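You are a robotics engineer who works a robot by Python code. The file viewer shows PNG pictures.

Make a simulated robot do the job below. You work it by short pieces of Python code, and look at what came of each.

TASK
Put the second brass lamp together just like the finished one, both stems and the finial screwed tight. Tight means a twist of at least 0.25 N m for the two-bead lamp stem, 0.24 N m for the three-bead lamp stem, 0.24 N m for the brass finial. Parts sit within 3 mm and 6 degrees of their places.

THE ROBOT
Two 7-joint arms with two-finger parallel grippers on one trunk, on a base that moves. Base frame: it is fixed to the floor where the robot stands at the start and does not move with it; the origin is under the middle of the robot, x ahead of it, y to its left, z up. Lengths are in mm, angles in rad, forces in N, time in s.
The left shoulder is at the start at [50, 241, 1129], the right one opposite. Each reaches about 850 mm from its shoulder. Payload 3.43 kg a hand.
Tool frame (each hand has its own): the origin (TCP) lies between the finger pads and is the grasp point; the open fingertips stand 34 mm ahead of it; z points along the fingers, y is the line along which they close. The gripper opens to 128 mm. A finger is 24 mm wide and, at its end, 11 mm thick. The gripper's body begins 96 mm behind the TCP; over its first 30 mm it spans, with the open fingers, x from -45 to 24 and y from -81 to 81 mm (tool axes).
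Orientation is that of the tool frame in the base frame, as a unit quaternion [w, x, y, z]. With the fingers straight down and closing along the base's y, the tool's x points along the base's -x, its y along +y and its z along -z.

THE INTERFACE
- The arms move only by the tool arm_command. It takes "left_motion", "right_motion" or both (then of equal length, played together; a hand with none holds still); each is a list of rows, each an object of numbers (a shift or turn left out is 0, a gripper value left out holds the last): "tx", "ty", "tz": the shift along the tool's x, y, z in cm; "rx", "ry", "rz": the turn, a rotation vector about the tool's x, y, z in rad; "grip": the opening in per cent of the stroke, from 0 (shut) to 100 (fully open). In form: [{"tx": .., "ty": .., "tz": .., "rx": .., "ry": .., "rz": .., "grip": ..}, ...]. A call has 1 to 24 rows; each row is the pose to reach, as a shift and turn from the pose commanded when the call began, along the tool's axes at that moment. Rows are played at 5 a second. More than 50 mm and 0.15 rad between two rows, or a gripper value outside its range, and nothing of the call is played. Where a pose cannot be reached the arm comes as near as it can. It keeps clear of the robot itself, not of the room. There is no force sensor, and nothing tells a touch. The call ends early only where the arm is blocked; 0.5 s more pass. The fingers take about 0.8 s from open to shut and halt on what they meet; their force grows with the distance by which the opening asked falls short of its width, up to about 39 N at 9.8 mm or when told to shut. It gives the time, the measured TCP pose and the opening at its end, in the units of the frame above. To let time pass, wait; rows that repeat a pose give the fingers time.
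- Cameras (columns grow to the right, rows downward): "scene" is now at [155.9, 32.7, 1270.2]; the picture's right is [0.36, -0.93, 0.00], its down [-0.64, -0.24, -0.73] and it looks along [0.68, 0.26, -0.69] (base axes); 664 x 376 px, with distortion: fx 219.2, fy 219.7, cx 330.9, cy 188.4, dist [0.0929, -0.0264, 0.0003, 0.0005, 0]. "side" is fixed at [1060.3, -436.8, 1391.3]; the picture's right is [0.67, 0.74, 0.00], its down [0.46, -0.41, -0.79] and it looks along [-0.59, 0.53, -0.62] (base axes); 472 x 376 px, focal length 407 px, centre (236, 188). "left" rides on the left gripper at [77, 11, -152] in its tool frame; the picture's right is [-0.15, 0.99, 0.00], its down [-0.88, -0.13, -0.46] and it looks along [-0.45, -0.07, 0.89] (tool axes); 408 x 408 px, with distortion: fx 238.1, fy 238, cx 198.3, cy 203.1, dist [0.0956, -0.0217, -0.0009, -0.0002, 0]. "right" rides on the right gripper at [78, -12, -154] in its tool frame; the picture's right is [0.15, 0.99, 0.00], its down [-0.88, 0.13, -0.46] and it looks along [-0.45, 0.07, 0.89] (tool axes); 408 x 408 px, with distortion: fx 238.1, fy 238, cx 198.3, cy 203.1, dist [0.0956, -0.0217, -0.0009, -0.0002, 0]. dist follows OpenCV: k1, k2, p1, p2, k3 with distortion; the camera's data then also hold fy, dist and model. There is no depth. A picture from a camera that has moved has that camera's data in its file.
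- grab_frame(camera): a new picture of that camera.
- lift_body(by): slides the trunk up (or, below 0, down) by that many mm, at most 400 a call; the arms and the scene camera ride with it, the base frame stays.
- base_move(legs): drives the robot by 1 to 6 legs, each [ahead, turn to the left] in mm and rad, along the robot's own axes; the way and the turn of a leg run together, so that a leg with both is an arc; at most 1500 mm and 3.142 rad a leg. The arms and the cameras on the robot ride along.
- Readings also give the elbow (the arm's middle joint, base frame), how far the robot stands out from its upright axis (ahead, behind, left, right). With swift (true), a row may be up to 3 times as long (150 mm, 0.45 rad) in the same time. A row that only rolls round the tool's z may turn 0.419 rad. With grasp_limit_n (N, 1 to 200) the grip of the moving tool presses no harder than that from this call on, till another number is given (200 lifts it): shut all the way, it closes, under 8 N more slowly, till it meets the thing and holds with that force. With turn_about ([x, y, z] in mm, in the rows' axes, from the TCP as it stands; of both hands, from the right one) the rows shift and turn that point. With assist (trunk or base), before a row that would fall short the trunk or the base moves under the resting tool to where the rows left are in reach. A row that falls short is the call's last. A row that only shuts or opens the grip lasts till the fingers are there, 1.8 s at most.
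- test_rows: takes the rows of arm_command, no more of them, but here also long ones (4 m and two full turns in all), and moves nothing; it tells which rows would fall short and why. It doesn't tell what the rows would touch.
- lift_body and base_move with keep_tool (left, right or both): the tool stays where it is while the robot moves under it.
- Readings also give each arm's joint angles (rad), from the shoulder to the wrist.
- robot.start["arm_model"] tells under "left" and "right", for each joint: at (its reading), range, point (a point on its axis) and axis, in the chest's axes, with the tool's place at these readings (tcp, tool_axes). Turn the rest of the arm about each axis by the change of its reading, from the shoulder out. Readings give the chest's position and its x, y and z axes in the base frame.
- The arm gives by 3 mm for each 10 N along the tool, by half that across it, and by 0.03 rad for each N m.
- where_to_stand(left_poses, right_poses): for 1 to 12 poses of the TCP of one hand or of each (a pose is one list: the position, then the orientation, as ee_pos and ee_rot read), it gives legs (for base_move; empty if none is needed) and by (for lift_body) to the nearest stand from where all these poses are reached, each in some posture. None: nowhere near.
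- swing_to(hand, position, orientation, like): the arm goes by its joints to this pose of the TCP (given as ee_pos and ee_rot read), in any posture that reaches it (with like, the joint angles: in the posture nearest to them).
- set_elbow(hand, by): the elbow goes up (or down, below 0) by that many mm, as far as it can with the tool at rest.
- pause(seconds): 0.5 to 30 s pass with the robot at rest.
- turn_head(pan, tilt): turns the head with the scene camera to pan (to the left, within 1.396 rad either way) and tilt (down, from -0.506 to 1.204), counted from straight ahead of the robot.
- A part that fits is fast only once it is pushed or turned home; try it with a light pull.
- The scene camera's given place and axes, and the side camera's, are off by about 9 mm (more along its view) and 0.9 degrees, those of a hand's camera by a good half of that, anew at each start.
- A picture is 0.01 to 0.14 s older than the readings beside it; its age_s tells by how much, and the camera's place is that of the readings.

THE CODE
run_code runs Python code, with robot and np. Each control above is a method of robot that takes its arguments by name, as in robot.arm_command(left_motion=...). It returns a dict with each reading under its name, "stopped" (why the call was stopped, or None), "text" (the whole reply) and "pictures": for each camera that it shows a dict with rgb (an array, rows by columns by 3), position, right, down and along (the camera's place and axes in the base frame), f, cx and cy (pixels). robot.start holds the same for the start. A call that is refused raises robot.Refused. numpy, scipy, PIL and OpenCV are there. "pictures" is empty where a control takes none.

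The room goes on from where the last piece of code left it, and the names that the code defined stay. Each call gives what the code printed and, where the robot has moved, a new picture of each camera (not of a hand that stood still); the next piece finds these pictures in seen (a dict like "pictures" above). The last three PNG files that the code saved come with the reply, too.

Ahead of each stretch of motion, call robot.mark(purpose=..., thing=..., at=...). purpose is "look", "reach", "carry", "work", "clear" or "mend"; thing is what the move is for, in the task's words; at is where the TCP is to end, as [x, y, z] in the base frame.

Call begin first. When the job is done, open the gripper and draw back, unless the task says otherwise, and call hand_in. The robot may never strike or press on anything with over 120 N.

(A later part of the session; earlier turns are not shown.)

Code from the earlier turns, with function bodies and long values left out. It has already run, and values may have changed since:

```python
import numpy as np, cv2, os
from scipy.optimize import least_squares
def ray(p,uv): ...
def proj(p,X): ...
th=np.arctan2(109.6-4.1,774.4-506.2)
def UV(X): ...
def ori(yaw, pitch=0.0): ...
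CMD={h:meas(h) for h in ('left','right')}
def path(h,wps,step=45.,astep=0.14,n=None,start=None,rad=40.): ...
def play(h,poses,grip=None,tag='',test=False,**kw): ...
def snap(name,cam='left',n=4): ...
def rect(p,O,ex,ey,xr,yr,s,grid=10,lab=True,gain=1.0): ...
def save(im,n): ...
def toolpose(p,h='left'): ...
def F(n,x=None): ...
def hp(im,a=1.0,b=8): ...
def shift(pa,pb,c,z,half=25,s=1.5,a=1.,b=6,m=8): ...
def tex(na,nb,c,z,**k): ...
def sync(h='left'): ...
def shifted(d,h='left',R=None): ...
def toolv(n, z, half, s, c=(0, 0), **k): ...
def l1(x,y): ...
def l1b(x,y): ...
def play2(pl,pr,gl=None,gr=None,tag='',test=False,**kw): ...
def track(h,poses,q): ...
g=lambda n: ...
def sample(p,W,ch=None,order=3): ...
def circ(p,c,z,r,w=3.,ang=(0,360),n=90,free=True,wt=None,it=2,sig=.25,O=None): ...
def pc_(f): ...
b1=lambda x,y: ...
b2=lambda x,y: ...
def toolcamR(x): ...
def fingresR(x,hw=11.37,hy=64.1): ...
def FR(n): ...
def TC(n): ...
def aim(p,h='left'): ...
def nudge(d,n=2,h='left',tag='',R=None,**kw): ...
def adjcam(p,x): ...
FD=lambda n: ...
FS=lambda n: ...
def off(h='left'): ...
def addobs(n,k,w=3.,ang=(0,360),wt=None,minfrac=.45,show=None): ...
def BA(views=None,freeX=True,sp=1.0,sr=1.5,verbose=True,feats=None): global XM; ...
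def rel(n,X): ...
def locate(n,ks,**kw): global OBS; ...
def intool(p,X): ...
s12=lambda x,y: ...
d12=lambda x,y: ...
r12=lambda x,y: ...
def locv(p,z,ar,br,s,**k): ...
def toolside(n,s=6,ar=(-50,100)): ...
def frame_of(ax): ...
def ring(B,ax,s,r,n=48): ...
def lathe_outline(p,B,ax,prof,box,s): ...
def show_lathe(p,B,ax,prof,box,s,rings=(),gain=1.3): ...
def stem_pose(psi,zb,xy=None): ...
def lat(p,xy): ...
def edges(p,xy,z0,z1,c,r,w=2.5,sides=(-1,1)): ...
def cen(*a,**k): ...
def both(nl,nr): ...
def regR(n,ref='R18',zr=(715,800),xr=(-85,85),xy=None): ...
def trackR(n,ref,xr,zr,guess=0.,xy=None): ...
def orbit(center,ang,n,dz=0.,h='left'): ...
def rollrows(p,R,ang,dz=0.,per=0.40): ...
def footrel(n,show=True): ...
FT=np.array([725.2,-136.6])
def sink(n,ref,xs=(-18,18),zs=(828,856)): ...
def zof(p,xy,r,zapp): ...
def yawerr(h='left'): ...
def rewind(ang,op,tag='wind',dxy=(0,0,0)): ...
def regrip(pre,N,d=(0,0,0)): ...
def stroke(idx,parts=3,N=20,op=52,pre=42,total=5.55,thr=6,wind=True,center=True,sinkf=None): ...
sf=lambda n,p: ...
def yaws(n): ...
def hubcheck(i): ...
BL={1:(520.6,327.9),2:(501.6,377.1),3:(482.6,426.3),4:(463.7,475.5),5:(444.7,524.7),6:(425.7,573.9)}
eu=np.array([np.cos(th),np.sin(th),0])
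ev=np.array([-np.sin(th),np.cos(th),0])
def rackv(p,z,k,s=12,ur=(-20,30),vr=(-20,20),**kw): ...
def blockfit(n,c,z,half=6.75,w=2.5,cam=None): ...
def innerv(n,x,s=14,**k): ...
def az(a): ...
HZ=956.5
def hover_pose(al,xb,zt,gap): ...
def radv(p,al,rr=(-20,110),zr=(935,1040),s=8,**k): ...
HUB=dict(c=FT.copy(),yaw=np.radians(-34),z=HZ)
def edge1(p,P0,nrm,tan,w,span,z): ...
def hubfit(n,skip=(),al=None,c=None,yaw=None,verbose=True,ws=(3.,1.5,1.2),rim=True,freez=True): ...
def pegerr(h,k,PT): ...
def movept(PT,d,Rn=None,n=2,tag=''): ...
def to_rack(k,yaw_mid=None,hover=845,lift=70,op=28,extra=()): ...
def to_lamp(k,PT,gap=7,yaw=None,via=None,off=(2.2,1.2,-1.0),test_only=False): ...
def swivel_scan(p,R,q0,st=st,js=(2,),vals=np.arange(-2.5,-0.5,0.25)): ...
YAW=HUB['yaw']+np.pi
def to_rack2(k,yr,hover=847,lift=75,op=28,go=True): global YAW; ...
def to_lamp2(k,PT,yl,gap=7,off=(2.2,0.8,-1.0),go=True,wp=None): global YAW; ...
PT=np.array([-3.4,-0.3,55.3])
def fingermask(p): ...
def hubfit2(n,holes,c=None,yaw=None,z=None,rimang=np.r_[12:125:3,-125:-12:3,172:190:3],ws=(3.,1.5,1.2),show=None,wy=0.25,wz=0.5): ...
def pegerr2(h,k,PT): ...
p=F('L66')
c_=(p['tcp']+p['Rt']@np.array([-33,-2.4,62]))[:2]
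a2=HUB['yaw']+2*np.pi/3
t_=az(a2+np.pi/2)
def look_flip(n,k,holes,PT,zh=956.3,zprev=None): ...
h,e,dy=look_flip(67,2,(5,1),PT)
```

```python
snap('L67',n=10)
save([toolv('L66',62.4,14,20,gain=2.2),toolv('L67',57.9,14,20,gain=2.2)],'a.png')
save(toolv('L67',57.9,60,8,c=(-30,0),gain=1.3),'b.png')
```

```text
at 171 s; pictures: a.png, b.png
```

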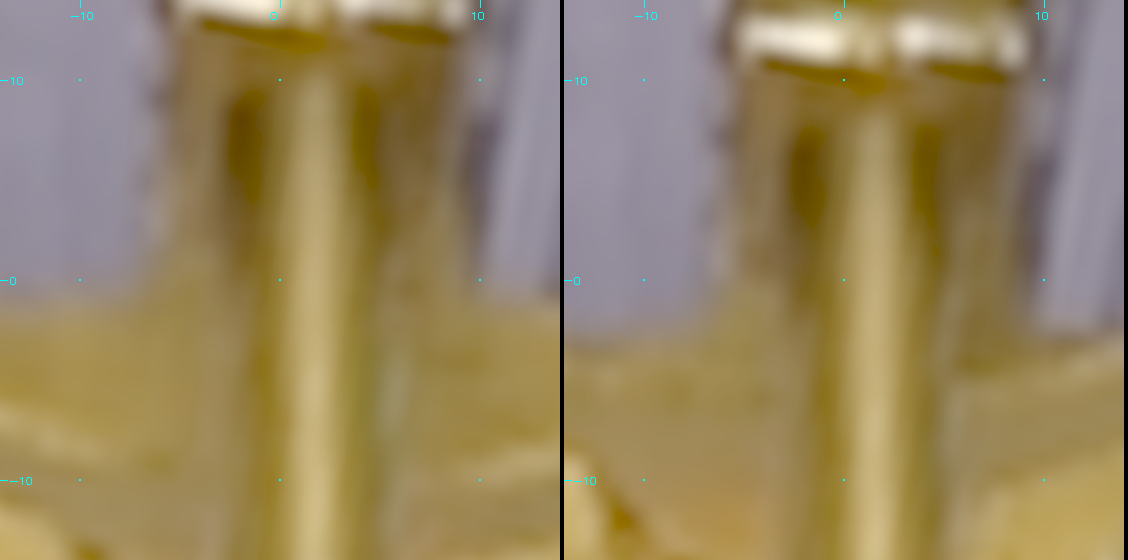

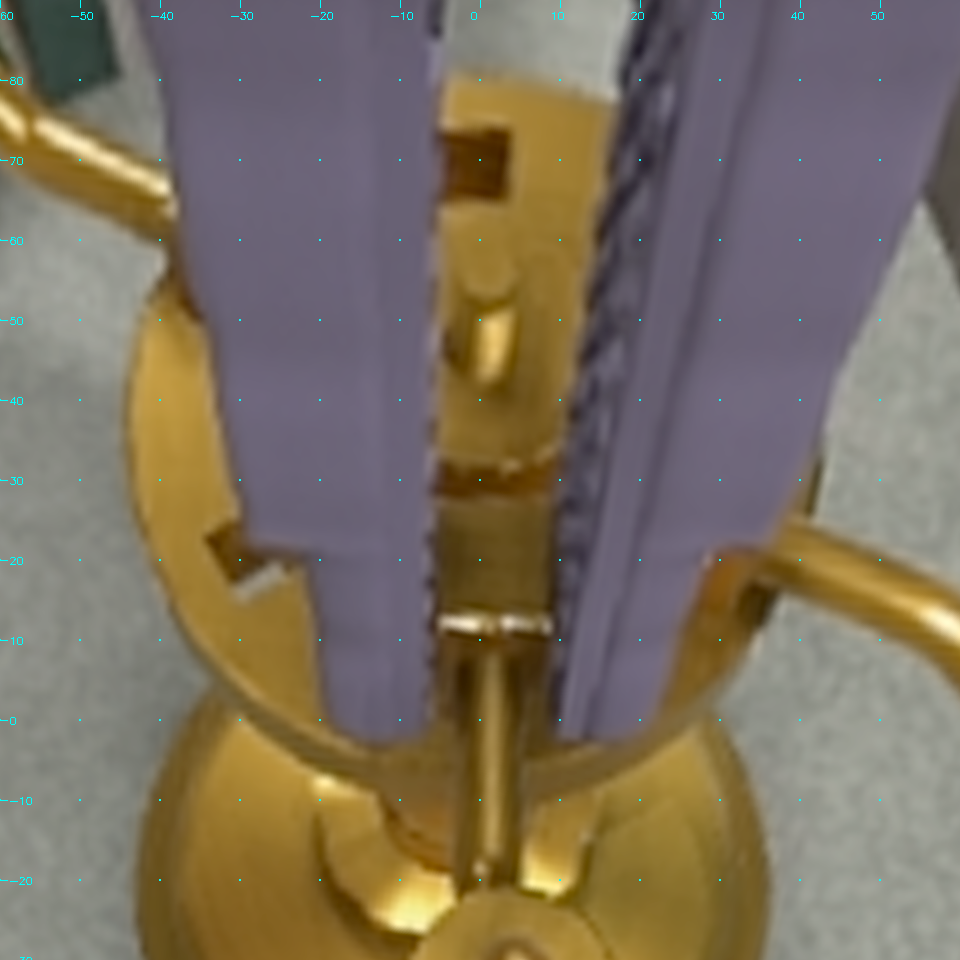

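```python
movept(PT,-1.9*az(a2)-0.9*t_+[0,0,-1.4],n=1,tag='align')
h,e,dy=look_flip(68,2,(5,1),PT)
save(toolv('L68',55.3+e[2],60,8,c=(-30,0),gain=1.3),'b.png')
save([radv(FR('R68'),np.radians(170),rr=(-45,45),zr=(940,1010),s=8),radv(FS('S68'),a2,rr=(-45,60),zr=(940,1010),s=8)],'a.png')
```

```text
[89] left t 171.9 pos [ 727.  -100.9 1011.1] err [-2.34 -0.1  -0.7 ] rot err(base,mrad) [ 0.    0.   -2.04] open 12.7 q [1.894, 0.351, -1.667, 1.435, -1.274, 1.627, 2.63] chest [233.5, -160.0, 1132.8]
L68 hub [ 725.25 -135.6 ] yaw -33.10 z 956.3 half 4.30 R 43.60 n 55/72 rms 0.21
peg - hole: radial -0.68 tang 0.34 gap -0.50  yaw 0.13 deg
L68 hub [ 725.18 -136.11] yaw -32.73 z 956.3 half 4.57 R 42.97 n 19/19 rms 0.14
peg - hole: radial -0.17 tang 0.09 gap -0.50  yaw -0.24 deg
at 172 s; pictures: scene, side, b.png, a.png
```

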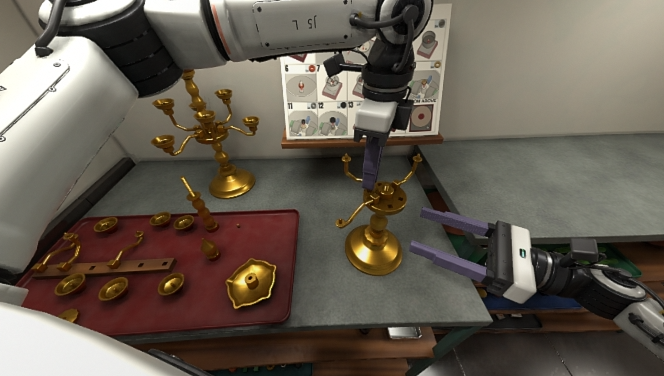

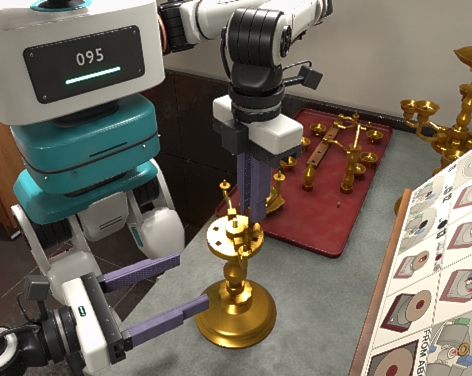

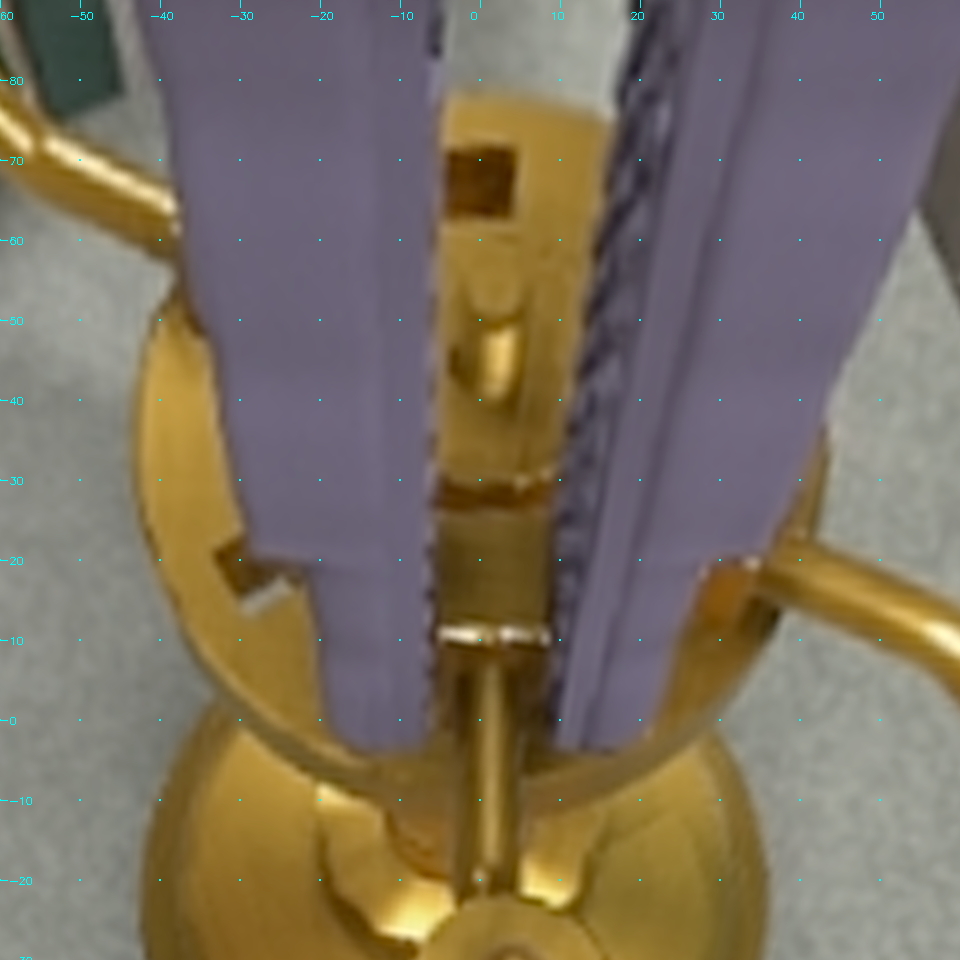

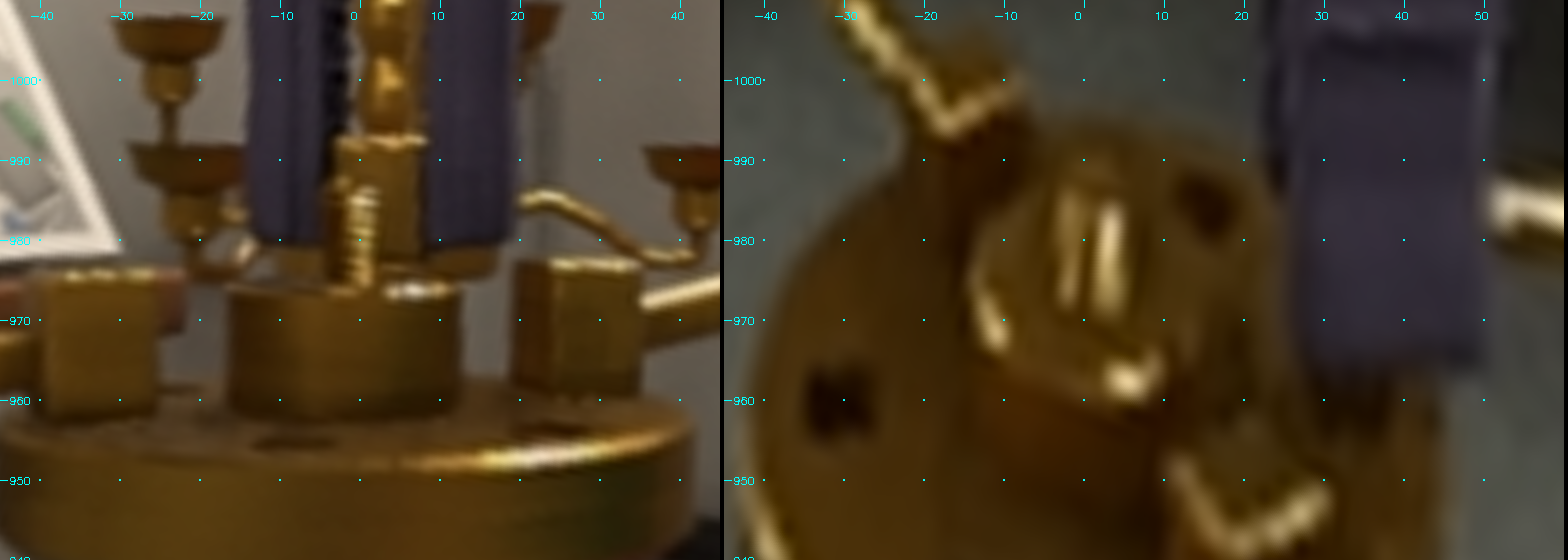

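```python
c0,Rc=CMD['left']; d=-0.2*az(a2)-0.1*t_
play('left',[(c0+d+[0,0,-2.5],Rc),(c0+d+[0,0,-6.5],Rc)],tag='enter')
h,e,dy=look_flip(69,2,(5,1),PT)
save([toolv('L68',22.3,30,9,c=(15,0)),toolv('L69',22.3,30,9,c=(15,0))],'b.png')
save([radv(FR('R69'),np.radians(170),rr=(-45,45),zr=(940,1010),s=8),radv(FS('S69'),a2,rr=(-45,60),zr=(940,1010),s=8)],'a.png')
```

```text
[90] left t 172.7 pos [ 727.9 -103.  1006.4] err [-1.53 -1.99  1.1 ] rot err(base,mrad) [-1.45 -1.38 -2.04] open 12.7 q [1.885, 0.356, -1.67, 1.445, -1.281, 1.614, 2.635] chest [233.5, -160.2, 1132.8]
L69 hub [ 726.45 -137.25] yaw -33.08 z 956.3 half 4.50 R 43.66 n 51/69 rms 0.18
peg - hole: radial -1.30 tang 0.54 gap -5.19  yaw 0.12 deg
L69 hub [ 726.58 -137.52] yaw -33.23 z 956.3 half 4.48 R 42.98 n 17/18 rms 0.17
peg - hole: radial -1.04 tang 0.77 gap -5.19  yaw 0.27 deg
at 173 s; pictures: scene, left, side, b.png, a.png
```

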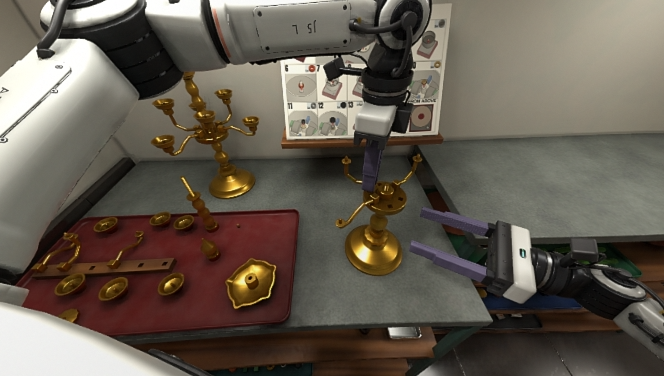

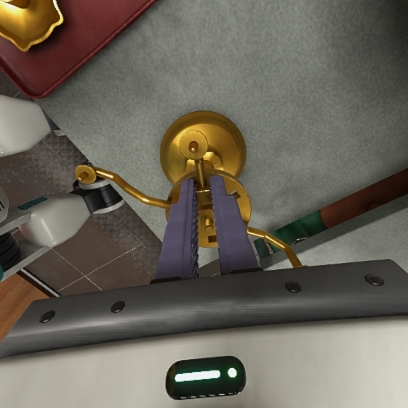

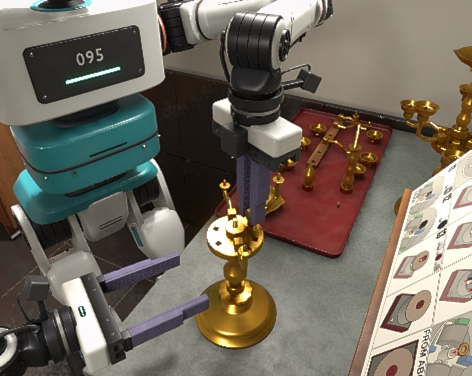

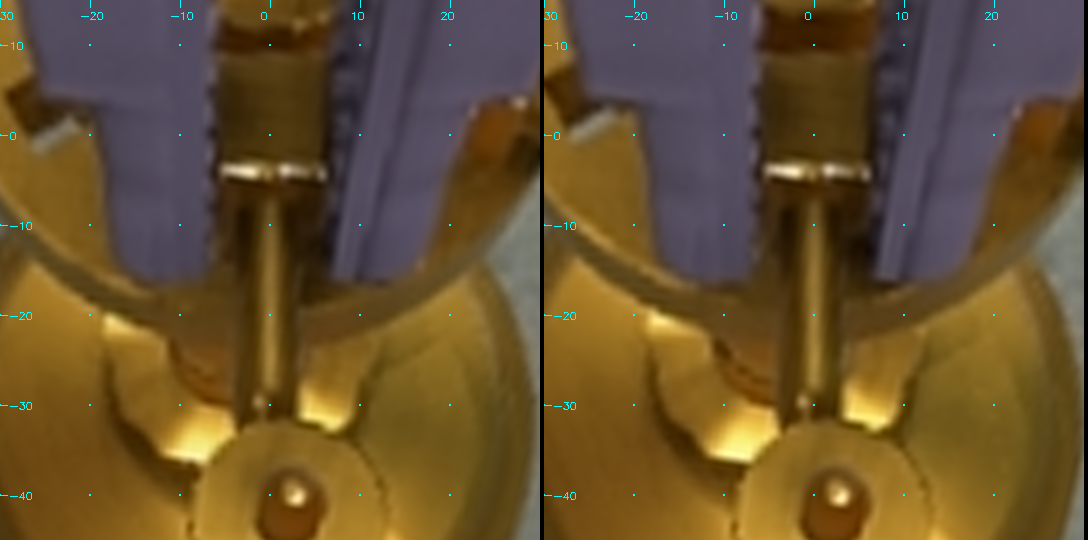

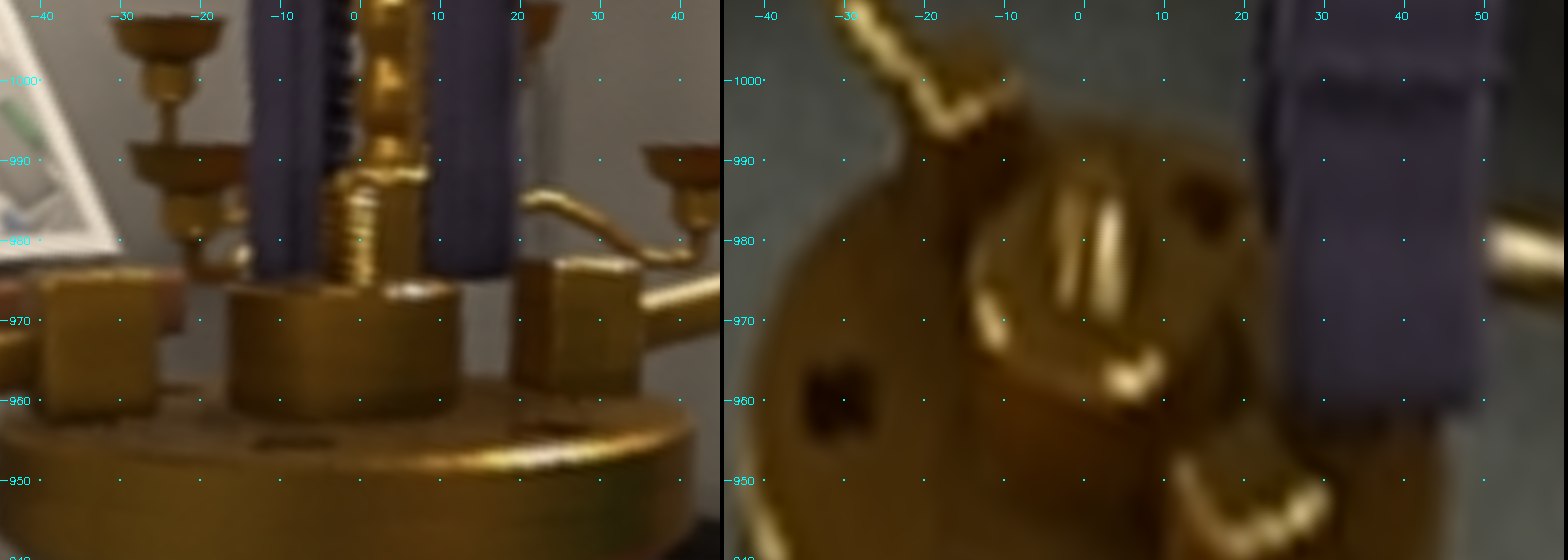

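```python
c0,Rc=CMD['left']; d=0.6*az(a2)-0.4*t_
play('left',[(c0+d*0.8+[0,0,-3.5],Rc),(c0+d+[0,0,-8],Rc),(c0+d+[0,0,-11.5],Rc),(c0+d+[0,0,-13],Rc)],tag='seat')
h,e,dy=look_flip(70,2,(5,1),PT)
save([toolv('L69',22.3,30,9,c=(15,0)),toolv('L70',22.3,30,9,c=(15,0))],'b.png')
save([radv(FR('R70'),np.radians(170),rr=(-45,45),zr=(940,1010),s=8),radv(FS('S70'),a2,rr=(-45,60),zr=(940,1010),s=8)],'a.png')
```

```text
[91] left t 173.8 pos [ 726.7 -103.4  994.9] err [-3.16 -2.97  2.6 ] rot err(base,mrad) [-1.45 -1.38 -2.04] open 12.7 q [1.868, 0.36, -1.681, 1.457, -1.295, 1.593, 2.642] chest [233.3, -160.2, 1132.8]
L70 hub [ 725.32 -137.66] yaw -33.23 z 956.3 half 4.25 R 43.71 n 40/53 rms 0.21
peg - hole: radial -1.29 tang 0.68 gap -16.69  yaw 0.33 deg
L70 hub [ 725.18 -138.69] yaw -32.09 z 956.3 half 4.75 R 43.08 n 17/17 rms 0.17
peg - hole: radial -0.25 tang -0.03 gap -16.69  yaw -0.81 deg
at 174 s; pictures: scene, left, side, b.png, a.png
```

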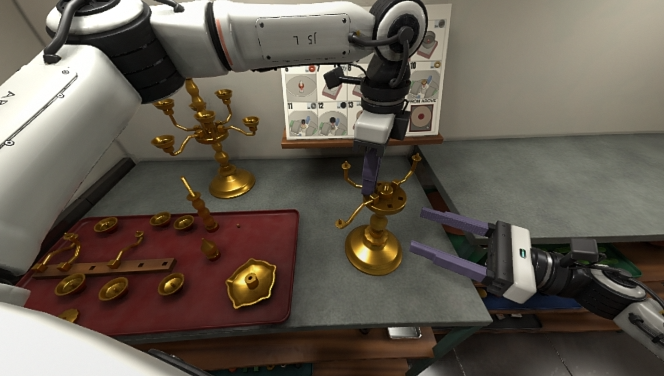

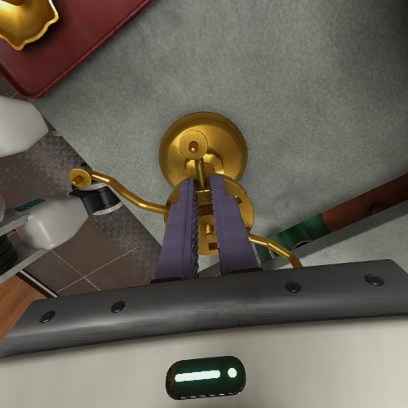

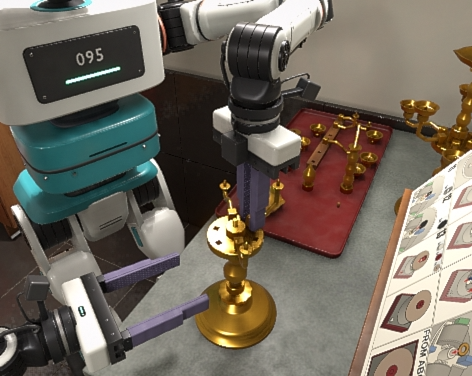

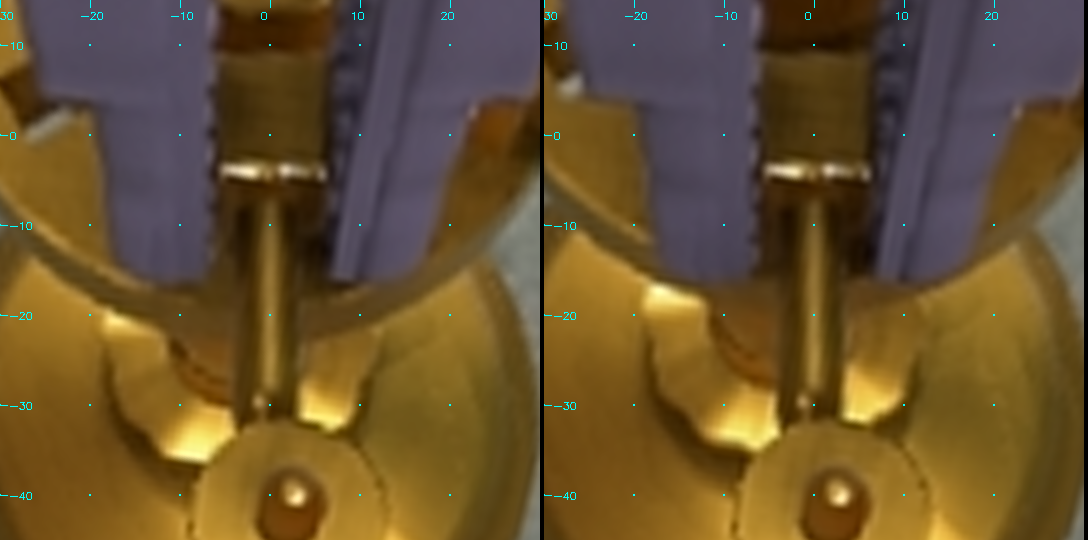

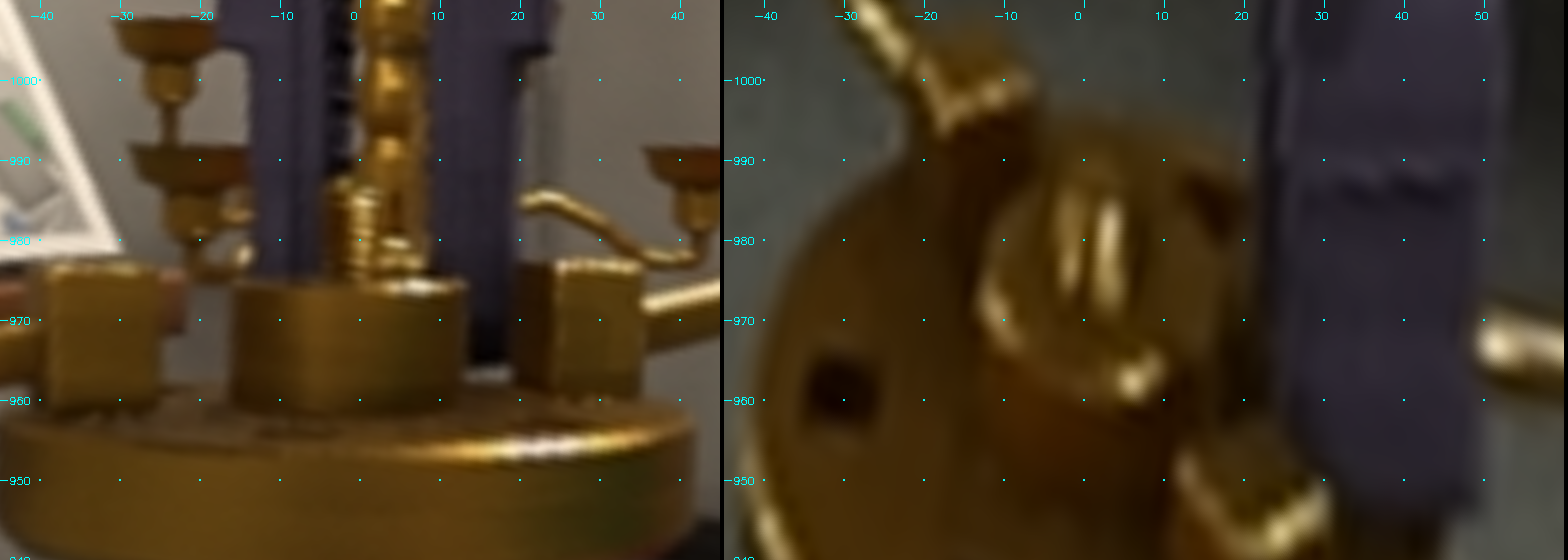

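```python
robot.mark(purpose='clear',thing='lamp arm',at=list(CMD['left'][0]+[0,0,75]))
c0,Rc=CMD['left']
play('left',[(c0+[0,0,2],Rc),(c0+[0,0,3.5],Rc)],grip=[20,20],tag='release arm4')
snap('R71','right')
to_rack2(5,th+np.pi,lift=80)
snap('L72'); snap('R72','right'); snap('S72','scene')
save([radv(FR('R72'),np.radians(170),rr=(-100,125),zr=(930,1030),s=6)],'a.png')
p=locate('L72',['cF','cC']); b=intool(p,[*BL[5],794.5]); print(b); print(blockfit('L72',b[:2],b[2]))
save(toolv('L72',b[2],30,10),'b.png')
```

```text
[92] left t 174.7 pos [ 727.6 -101.5  997.7] err [-2.26 -1.07  1.9 ] rot err(base,mrad) [-0.07 -2.83  0.79] open 20.1 q [1.871, 0.358, -1.681, 1.452, -1.293, 1.602, 2.639] chest [233.4, -160.0, 1132.8]
21 every row is in reach
[93] left t 179.1 pos [450.6 525.1 846.6] err [ 0.18  1.13 -0.4 ] rot err(base,mrad) [ 2.34 -1.59  1.58] open 27.8 q [1.676, 1.995, -1.765, 1.492, -1.607, 1.47, -0.084] chest [233.4, -159.0, 1128.3]
L72 cF (556.62, 553.86) z 790.1 r 24.08 n 49/60 rms 0.07 
L72 cC (420.05, 462.80) z 790.1 r 24.19 n 40/60 rms 0.19 
L72 adj [ 3.17  0.72 -0.28  0.03 -0.27  0.24] tcp [453.77 525.82 846.32]
[-8.73  0.33 51.8 ]
{'x+': np.float64(-1.810854052115121), 'x-': np.float64(-15.076957821135078), 'y+': np.float64(5.938136426525055), 'y-': np.float64(-6.787285524233433)}
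at 179 s; pictures: scene, left, side, a.png, b.png
```

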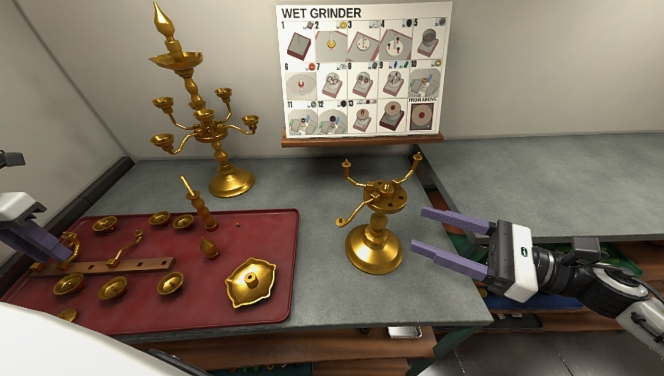

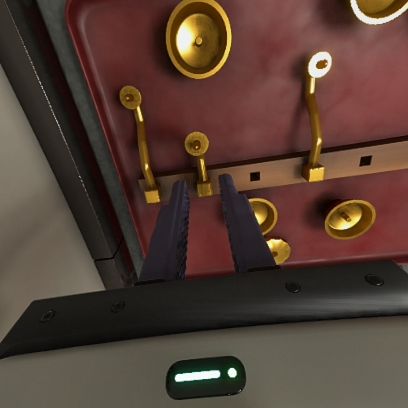

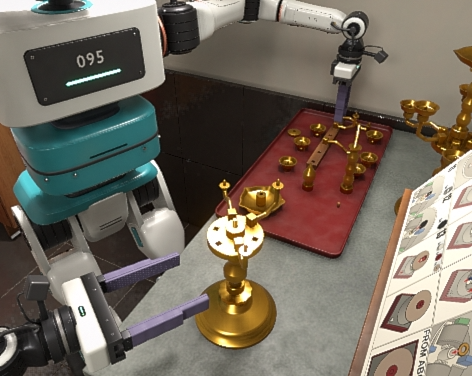

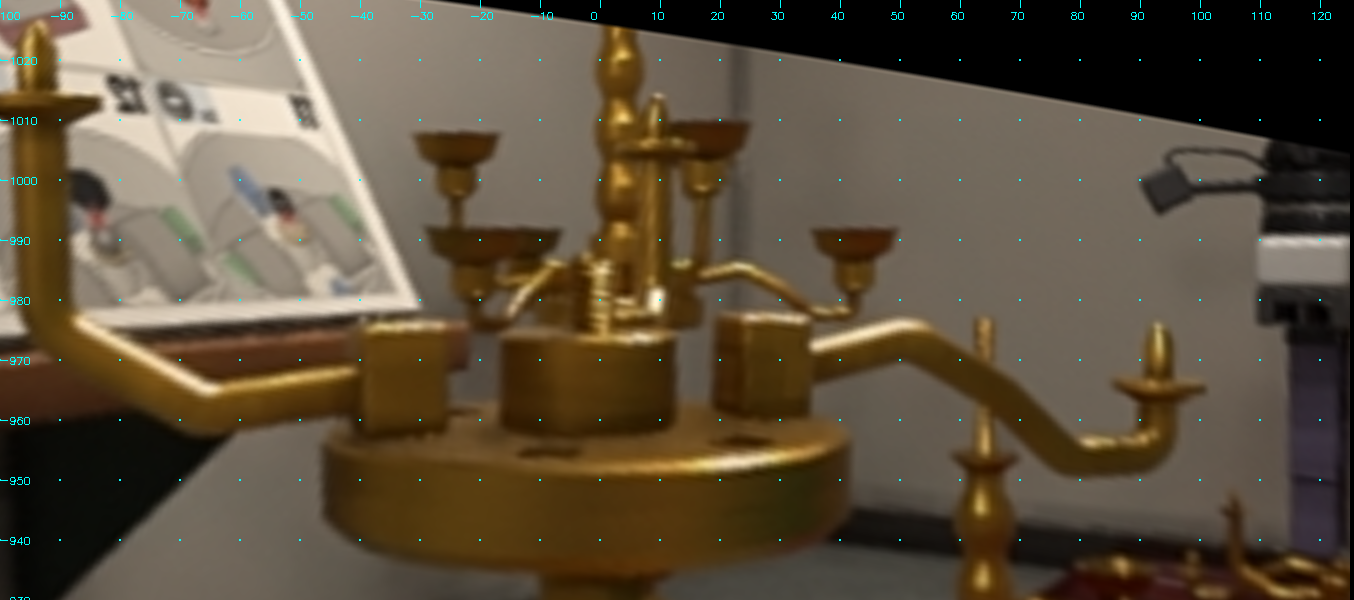

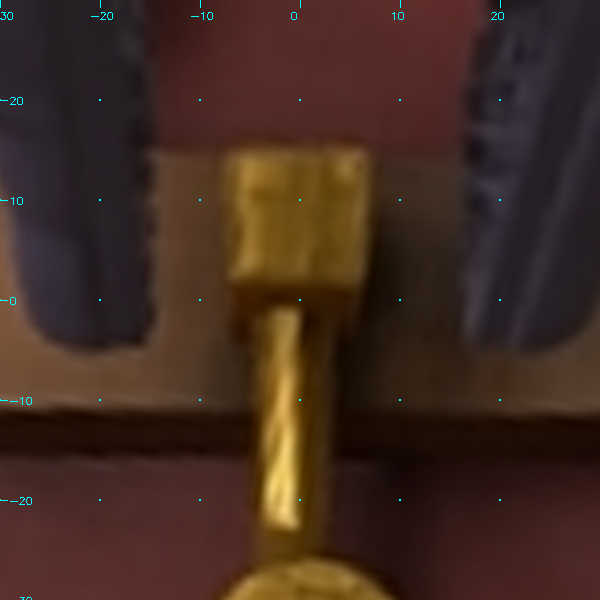

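```python
def pick_arm(k,n,dx,dy,dz,feats,xb=-3,hole=None,yl=None):
    c0,Rc=CMD['left']; tg=shifted(Rc@np.array([dx,dy,dz]))
    play('left',path('left',[(tg[0]+[0,0,14],tg[1]),tg],n=3,rad=0),tag='down to arm%d'%k)
    snap('L%d'%n); p=locate('L%d'%n,feats); b=intool(p,[*BL[k],794.5]); f=blockfit('L%d'%n,b[:2],b[2])
    bx=(f['x+']+f['x-'])/2; by=(f['y+']+f['y-'])/2; print('block',b,bx,by)
    assert abs(bx-xb)<2.5 and abs(by+.1)<1.6 and 19.5<b[2]<24
    tg=shifted(Rc@np.array([(bx-xb)*(abs(bx-xb)>.6),(by+.1)*(abs(by+.1)>.5),0]))
    play('left',[tg,tg,tg],grip=[20,0,0],tag='grip arm%d'%k)
    snap('L%dg'%n); p=locate('L%dg'%n,feats); b=intool(p,[*BL[k],794.5]); print(b,blockfit('L%dg'%n,b[:2],b[2]))
    robot.mark(purpose='carry',thing='lamp arm',at=list(np.r_[FT,995]+35*az(HUB['yaw']+hole*np.pi/3)))
    c0,Rc=CMD['left']
    play('left',[(c0+[0,0,z],Rc) for z in (2,6,11,17,24,32)],tag='lift arm%d'%k)
    snap('L%dl'%n); print(blockfit('L%dl'%n,b[:2],b[2]))
    save([toolv('L%dg'%n,b[2],30,9,c=(15*np.sign(-xb),0)),toolv('L%dl'%n,b[2],30,9,c=(15*np.sign(-xb),0))],'a.png')
    return b
b=pick_arm(5,73,-4.2,0,31.0,['cF','cC'],hole=4)
```

```text
[94] left t 180.2 pos [445.  522.2 815.9] err [-1.51 -0.23 -0.1 ] rot err(base,mrad) [ 4.3  -1.22  1.58] open 27.8 q [1.749, 2.007, -1.913, 1.496, -1.635, 1.382, -0.082] chest [233.5, -158.3, 1135.8]
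L73 cF (556.48, 554.34) z 790.1 r 24.05 n 37/60 rms 0.09 
L73 cC (419.87, 463.31) z 790.1 r 24.03 n 42/60 rms 0.20 
L73 adj [ 3.37  0.23 -0.13 -0.12 -0.01  0.54] tcp [448.37 522.43 815.77]
block [-2.44 -0.83 21.27] -2.711284442013932 -0.8812640644455669
[95] left t 181.5 pos [445.  523.1 816.3] err [-1.23 -0.06  0.3 ] rot err(base,mrad) [ 4.3  -1.22  1.58] open 12.8 q [1.747, 2.007, -1.911, 1.491, -1.632, 1.384, -0.087] chest [233.4, -158.4, 1135.8]
L73g cF (556.78, 554.27) z 790.1 r 23.98 n 37/60 rms 0.09 
L73g cC (420.47, 463.50) z 790.1 r 24.11 n 48/60 rms 0.21 
L73g adj [ 2.97  0.24  0.24  0.09 -0.27  0.73] tcp [447.97 523.34 816.54]
[-2.41  0.15 22.03] {'x+': np.float64(3.6163166696095863), 'x-': np.float64(-8.232380788016679), 'y+': np.float64(6.444284532595266), 'y-': np.float64(-6.597525895042813)}
[96] left t 183.2 pos [445.5 523.8 848.4] err [-0.73  0.64  0.4 ] rot err(base,mrad) [ 4.3  -1.22  1.58] open 12.8 q [1.721, 2.019, -1.799, 1.51, -1.632, 1.471, -0.087] chest [233.5, -158.2, 1135.8]
{'x+': np.float64(5.586007148191724), 'x-': np.float64(-8.190272269603758), 'y+': np.float64(6.711529613010345), 'y-': np.float64(-6.6954568232596365)}
at 183 s; pictures: scene, left, side, a.png
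```

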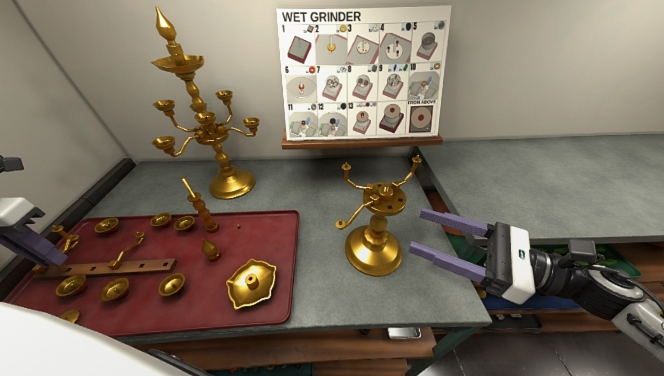

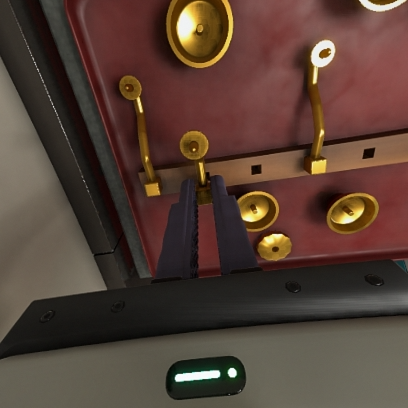

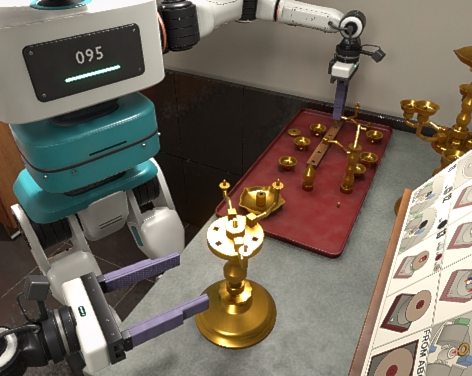

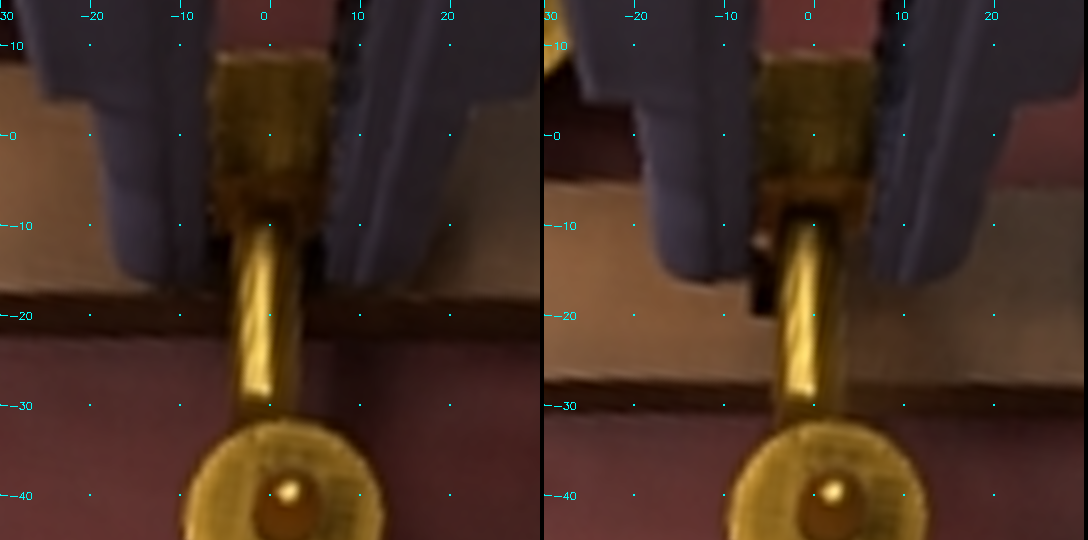

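```python
ims=[rect(F(n),[0,0,760.],eu,ev,(500,660),(400,540),4.0,grid=20) for n in ('L62','L63','L72','L73')]
save(ims[:2],'b.png'); save(ims[2:],'c.png')
for n in ('L62','L63','L72','L73'): print(n,UV(F(n)['position']))
def to_lamp2(k,PT,yl,gap=6,off=(2.2,1.0,-1.0),go=True,wp=None):
    global YAW
    al=HUB['yaw']+k*np.pi/3
    c0,Rc=CMD['left']; y0=YAW; R=ori(yl)
    tgt=np.r_[HUB['c'],HZ+gap]+32*az(al)-R@PT+np.array(off)
    f=lambda s: ori(y0+(yl-y0)*s)
    wp=wp(f,tgt,c0) if wp else [(c0+[0,-8,75],f(0.03)),([535,240,1030],f(0.3)),([640,40,1090],f(0.7)),(tgt+[-3,6,60],f(0.98))]
    ps=path('left',wp+[(tgt+[0,0,12],R)],rad=30,astep=0.148)+[(tgt+[0,0,4],R),(tgt,R)]
    r=play('left',ps+[(tgt-[0,0,26],R)],test=True); assert 'every row' in r['text']
    if not go: return ps
    robot.mark(purpose='carry',thing='lamp arm',at=list(tgt-[0,0,gap+17]))
    play('left',ps,tag='arm over hole %d'%k); YAW=yl
PT=np.array([-3.2,-0.3,55.2]); HUB['c']=np.array([726.0,-137.2]); HUB['yaw']=np.radians(-32.9)
a4=HUB['yaw']+4*np.pi/3
ps=to_lamp2(4,PT,a4-np.pi,wp=lambda f,t,c0:[(c0+[0,-8,75],f(0.03)),([520,260,1030],f(0.35)),([615,30,1095],f(0.72)),(t+[-5,6,62],f(0.99))],go=False)
for p_,R_ in ps: print(np.round(p_),np.round(p_+R_@[50.7,0,25]))
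```

```text
L62 [ 700.27  262.86 1007.62]
L63 [693.68 262.81 976.95]
L72 [ 701.05  315.62 1006.9 ]
L73 [694.58 314.12 976.46]
27 every row is in reach
[446. 520. 874.] [494. 537. 849.]
[447. 514. 917.] [495. 528. 892.]
[456. 480. 938.] [506. 488. 913.]
[467. 443. 953.] [518. 443. 928.]
[478. 405. 969.] [528. 398. 944.]
[489. 367. 985.] [538. 353. 960.]
[ 500.  329. 1001.] [546. 308. 976.]
[ 511.  291. 1017.] [554. 264. 992.]
[ 522.  255. 1031.] [ 560.  222. 1006.]
[ 534.  225. 1040.] [ 567.  187. 1015.]
[ 547.  196. 1048.] [ 574.  153. 1023.]
[ 559.  166. 1056.] [ 579.  120. 1031.]
[ 571.  137. 1065.] [ 585.   88. 1040.]
[ 583.  107. 1073.] [ 590.   57. 1048.]
[ 595.   78. 1081.] [ 595.   27. 1056.]
[ 607.   48. 1090.] [ 600.   -2. 1065.]
[ 620.   18. 1094.] [ 605.  -30. 1069.]
[ 634.  -13. 1091.] [ 612.  -58. 1066.]
[ 647.  -44. 1088.] [ 619.  -86. 1063.]
[ 661.  -75. 1085.] [ 627. -112. 1060.]
[ 674. -105. 1082.] [ 635. -138. 1057.]
[ 688. -136. 1080.] [ 644. -163. 1055.]
[ 695. -150. 1046.] [ 650. -173. 1021.]
[ 697. -152. 1029.] [ 652. -175. 1004.]
[ 697. -152. 1021.] [ 652. -175.  996.]
[ 697. -152. 1017.] [ 652. -175.  992.]
at 183 s; pictures: scene, side, b.png, c.png
```

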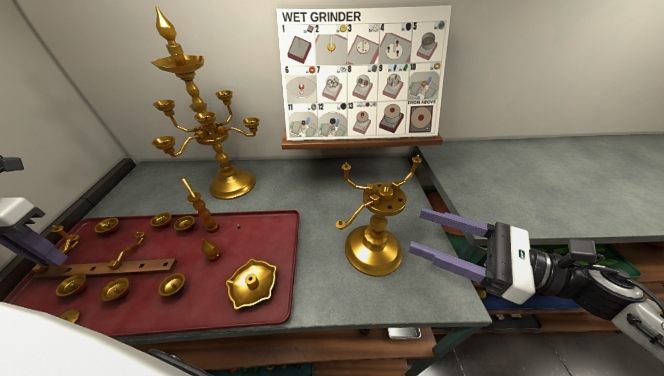

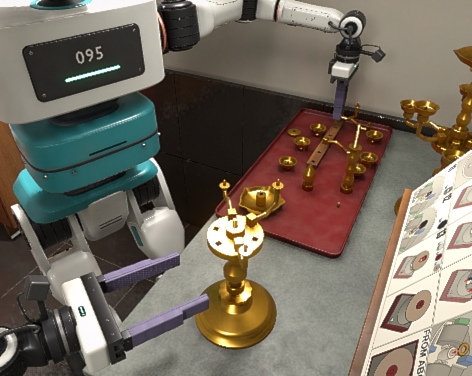

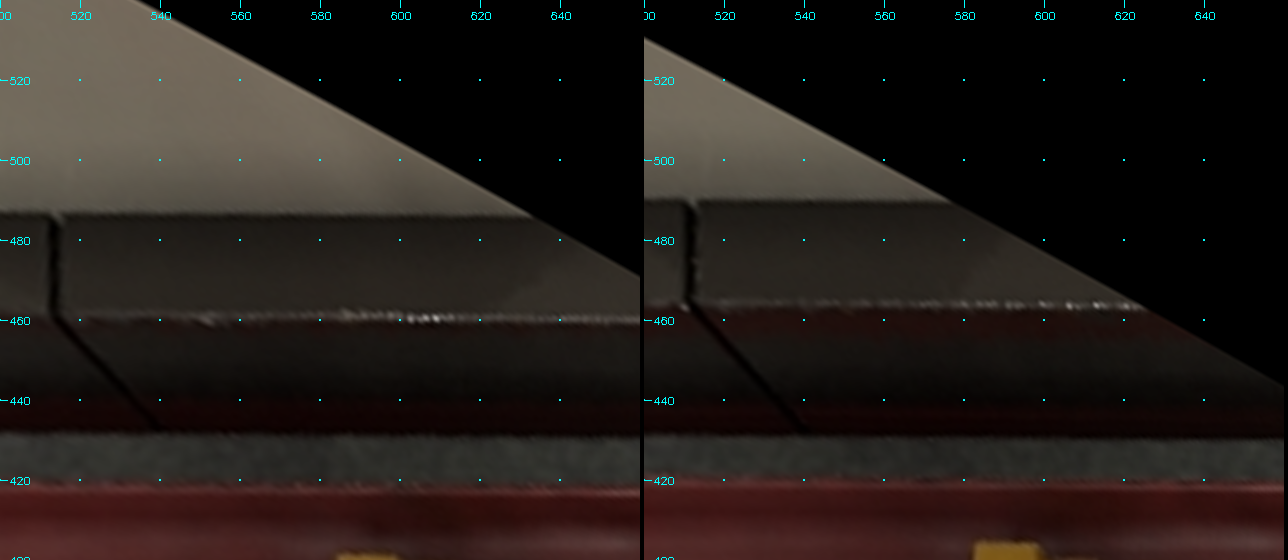

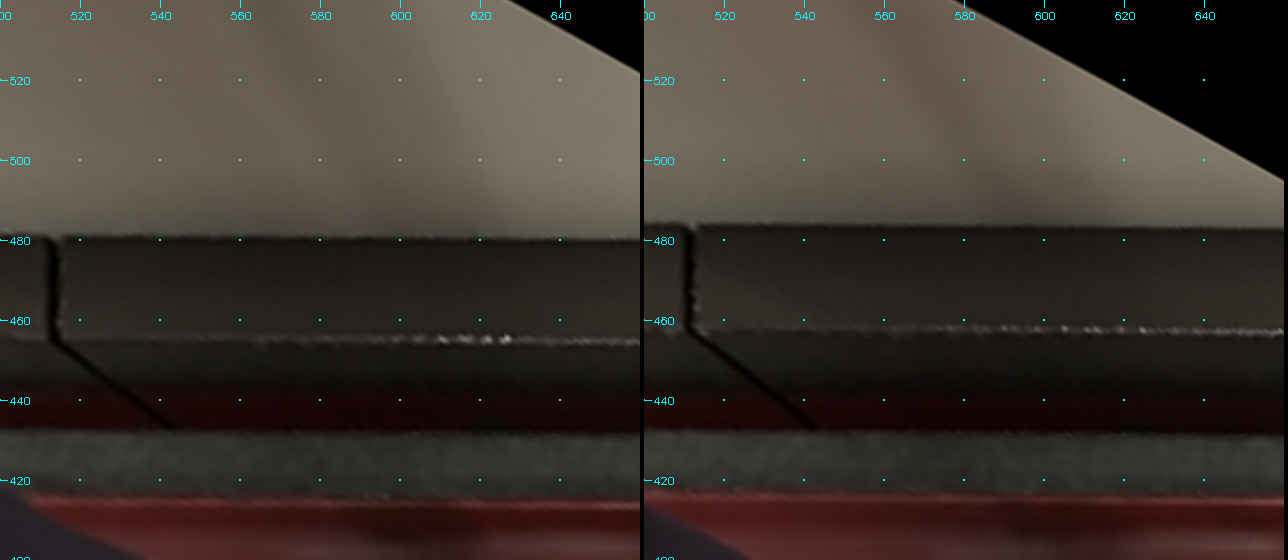

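```python
to_lamp2(4,PT,a4-np.pi,wp=lambda f,t,c0:[(c0+[0,-8,75],f(0.03)),([520,260,1030],f(0.35)),([615,30,1095],f(0.72)),(t+[-5,6,62],f(0.99))])
h,e,dy=look_flip(74,4,(1,5),PT)
save(toolv('L74',55.2+e[2],60,8,c=(-30,0),gain=1.2),'b.png')
save([radv(FR('R74'),a4,rr=(-50,100),zr=(930,1030),s=8)],'a.png')
```

```text
27 every row is in reach
[97] left t 189.4 pos [ 694.1 -152.7 1017.3] err [-2.63 -0.73  0.6 ] rot err(base,mrad) [-2.88  3.42 -0.49] open 12.8 q [1.845, 0.244, -1.552, 1.459, -1.311, 1.681, -1.401] chest [232.7, -158.9, 1132.2]
L74 hub [ 726.18 -135.77] yaw -32.38 z 956.3 half 4.51 R 42.85 n 58/68 rms 0.17
peg - hole: radial 1.32 tang 0.52 gap 5.79  yaw -0.51 deg
L74 hub [ 725.96 -135.56] yaw -32.76 z 956.3 half 4.57 R 42.99 n 16/16 rms 0.15
peg - hole: radial 1.22 tang 1.03 gap 5.79  yaw -0.13 deg
at 189 s; pictures: scene, left, side, b.png, a.png
```

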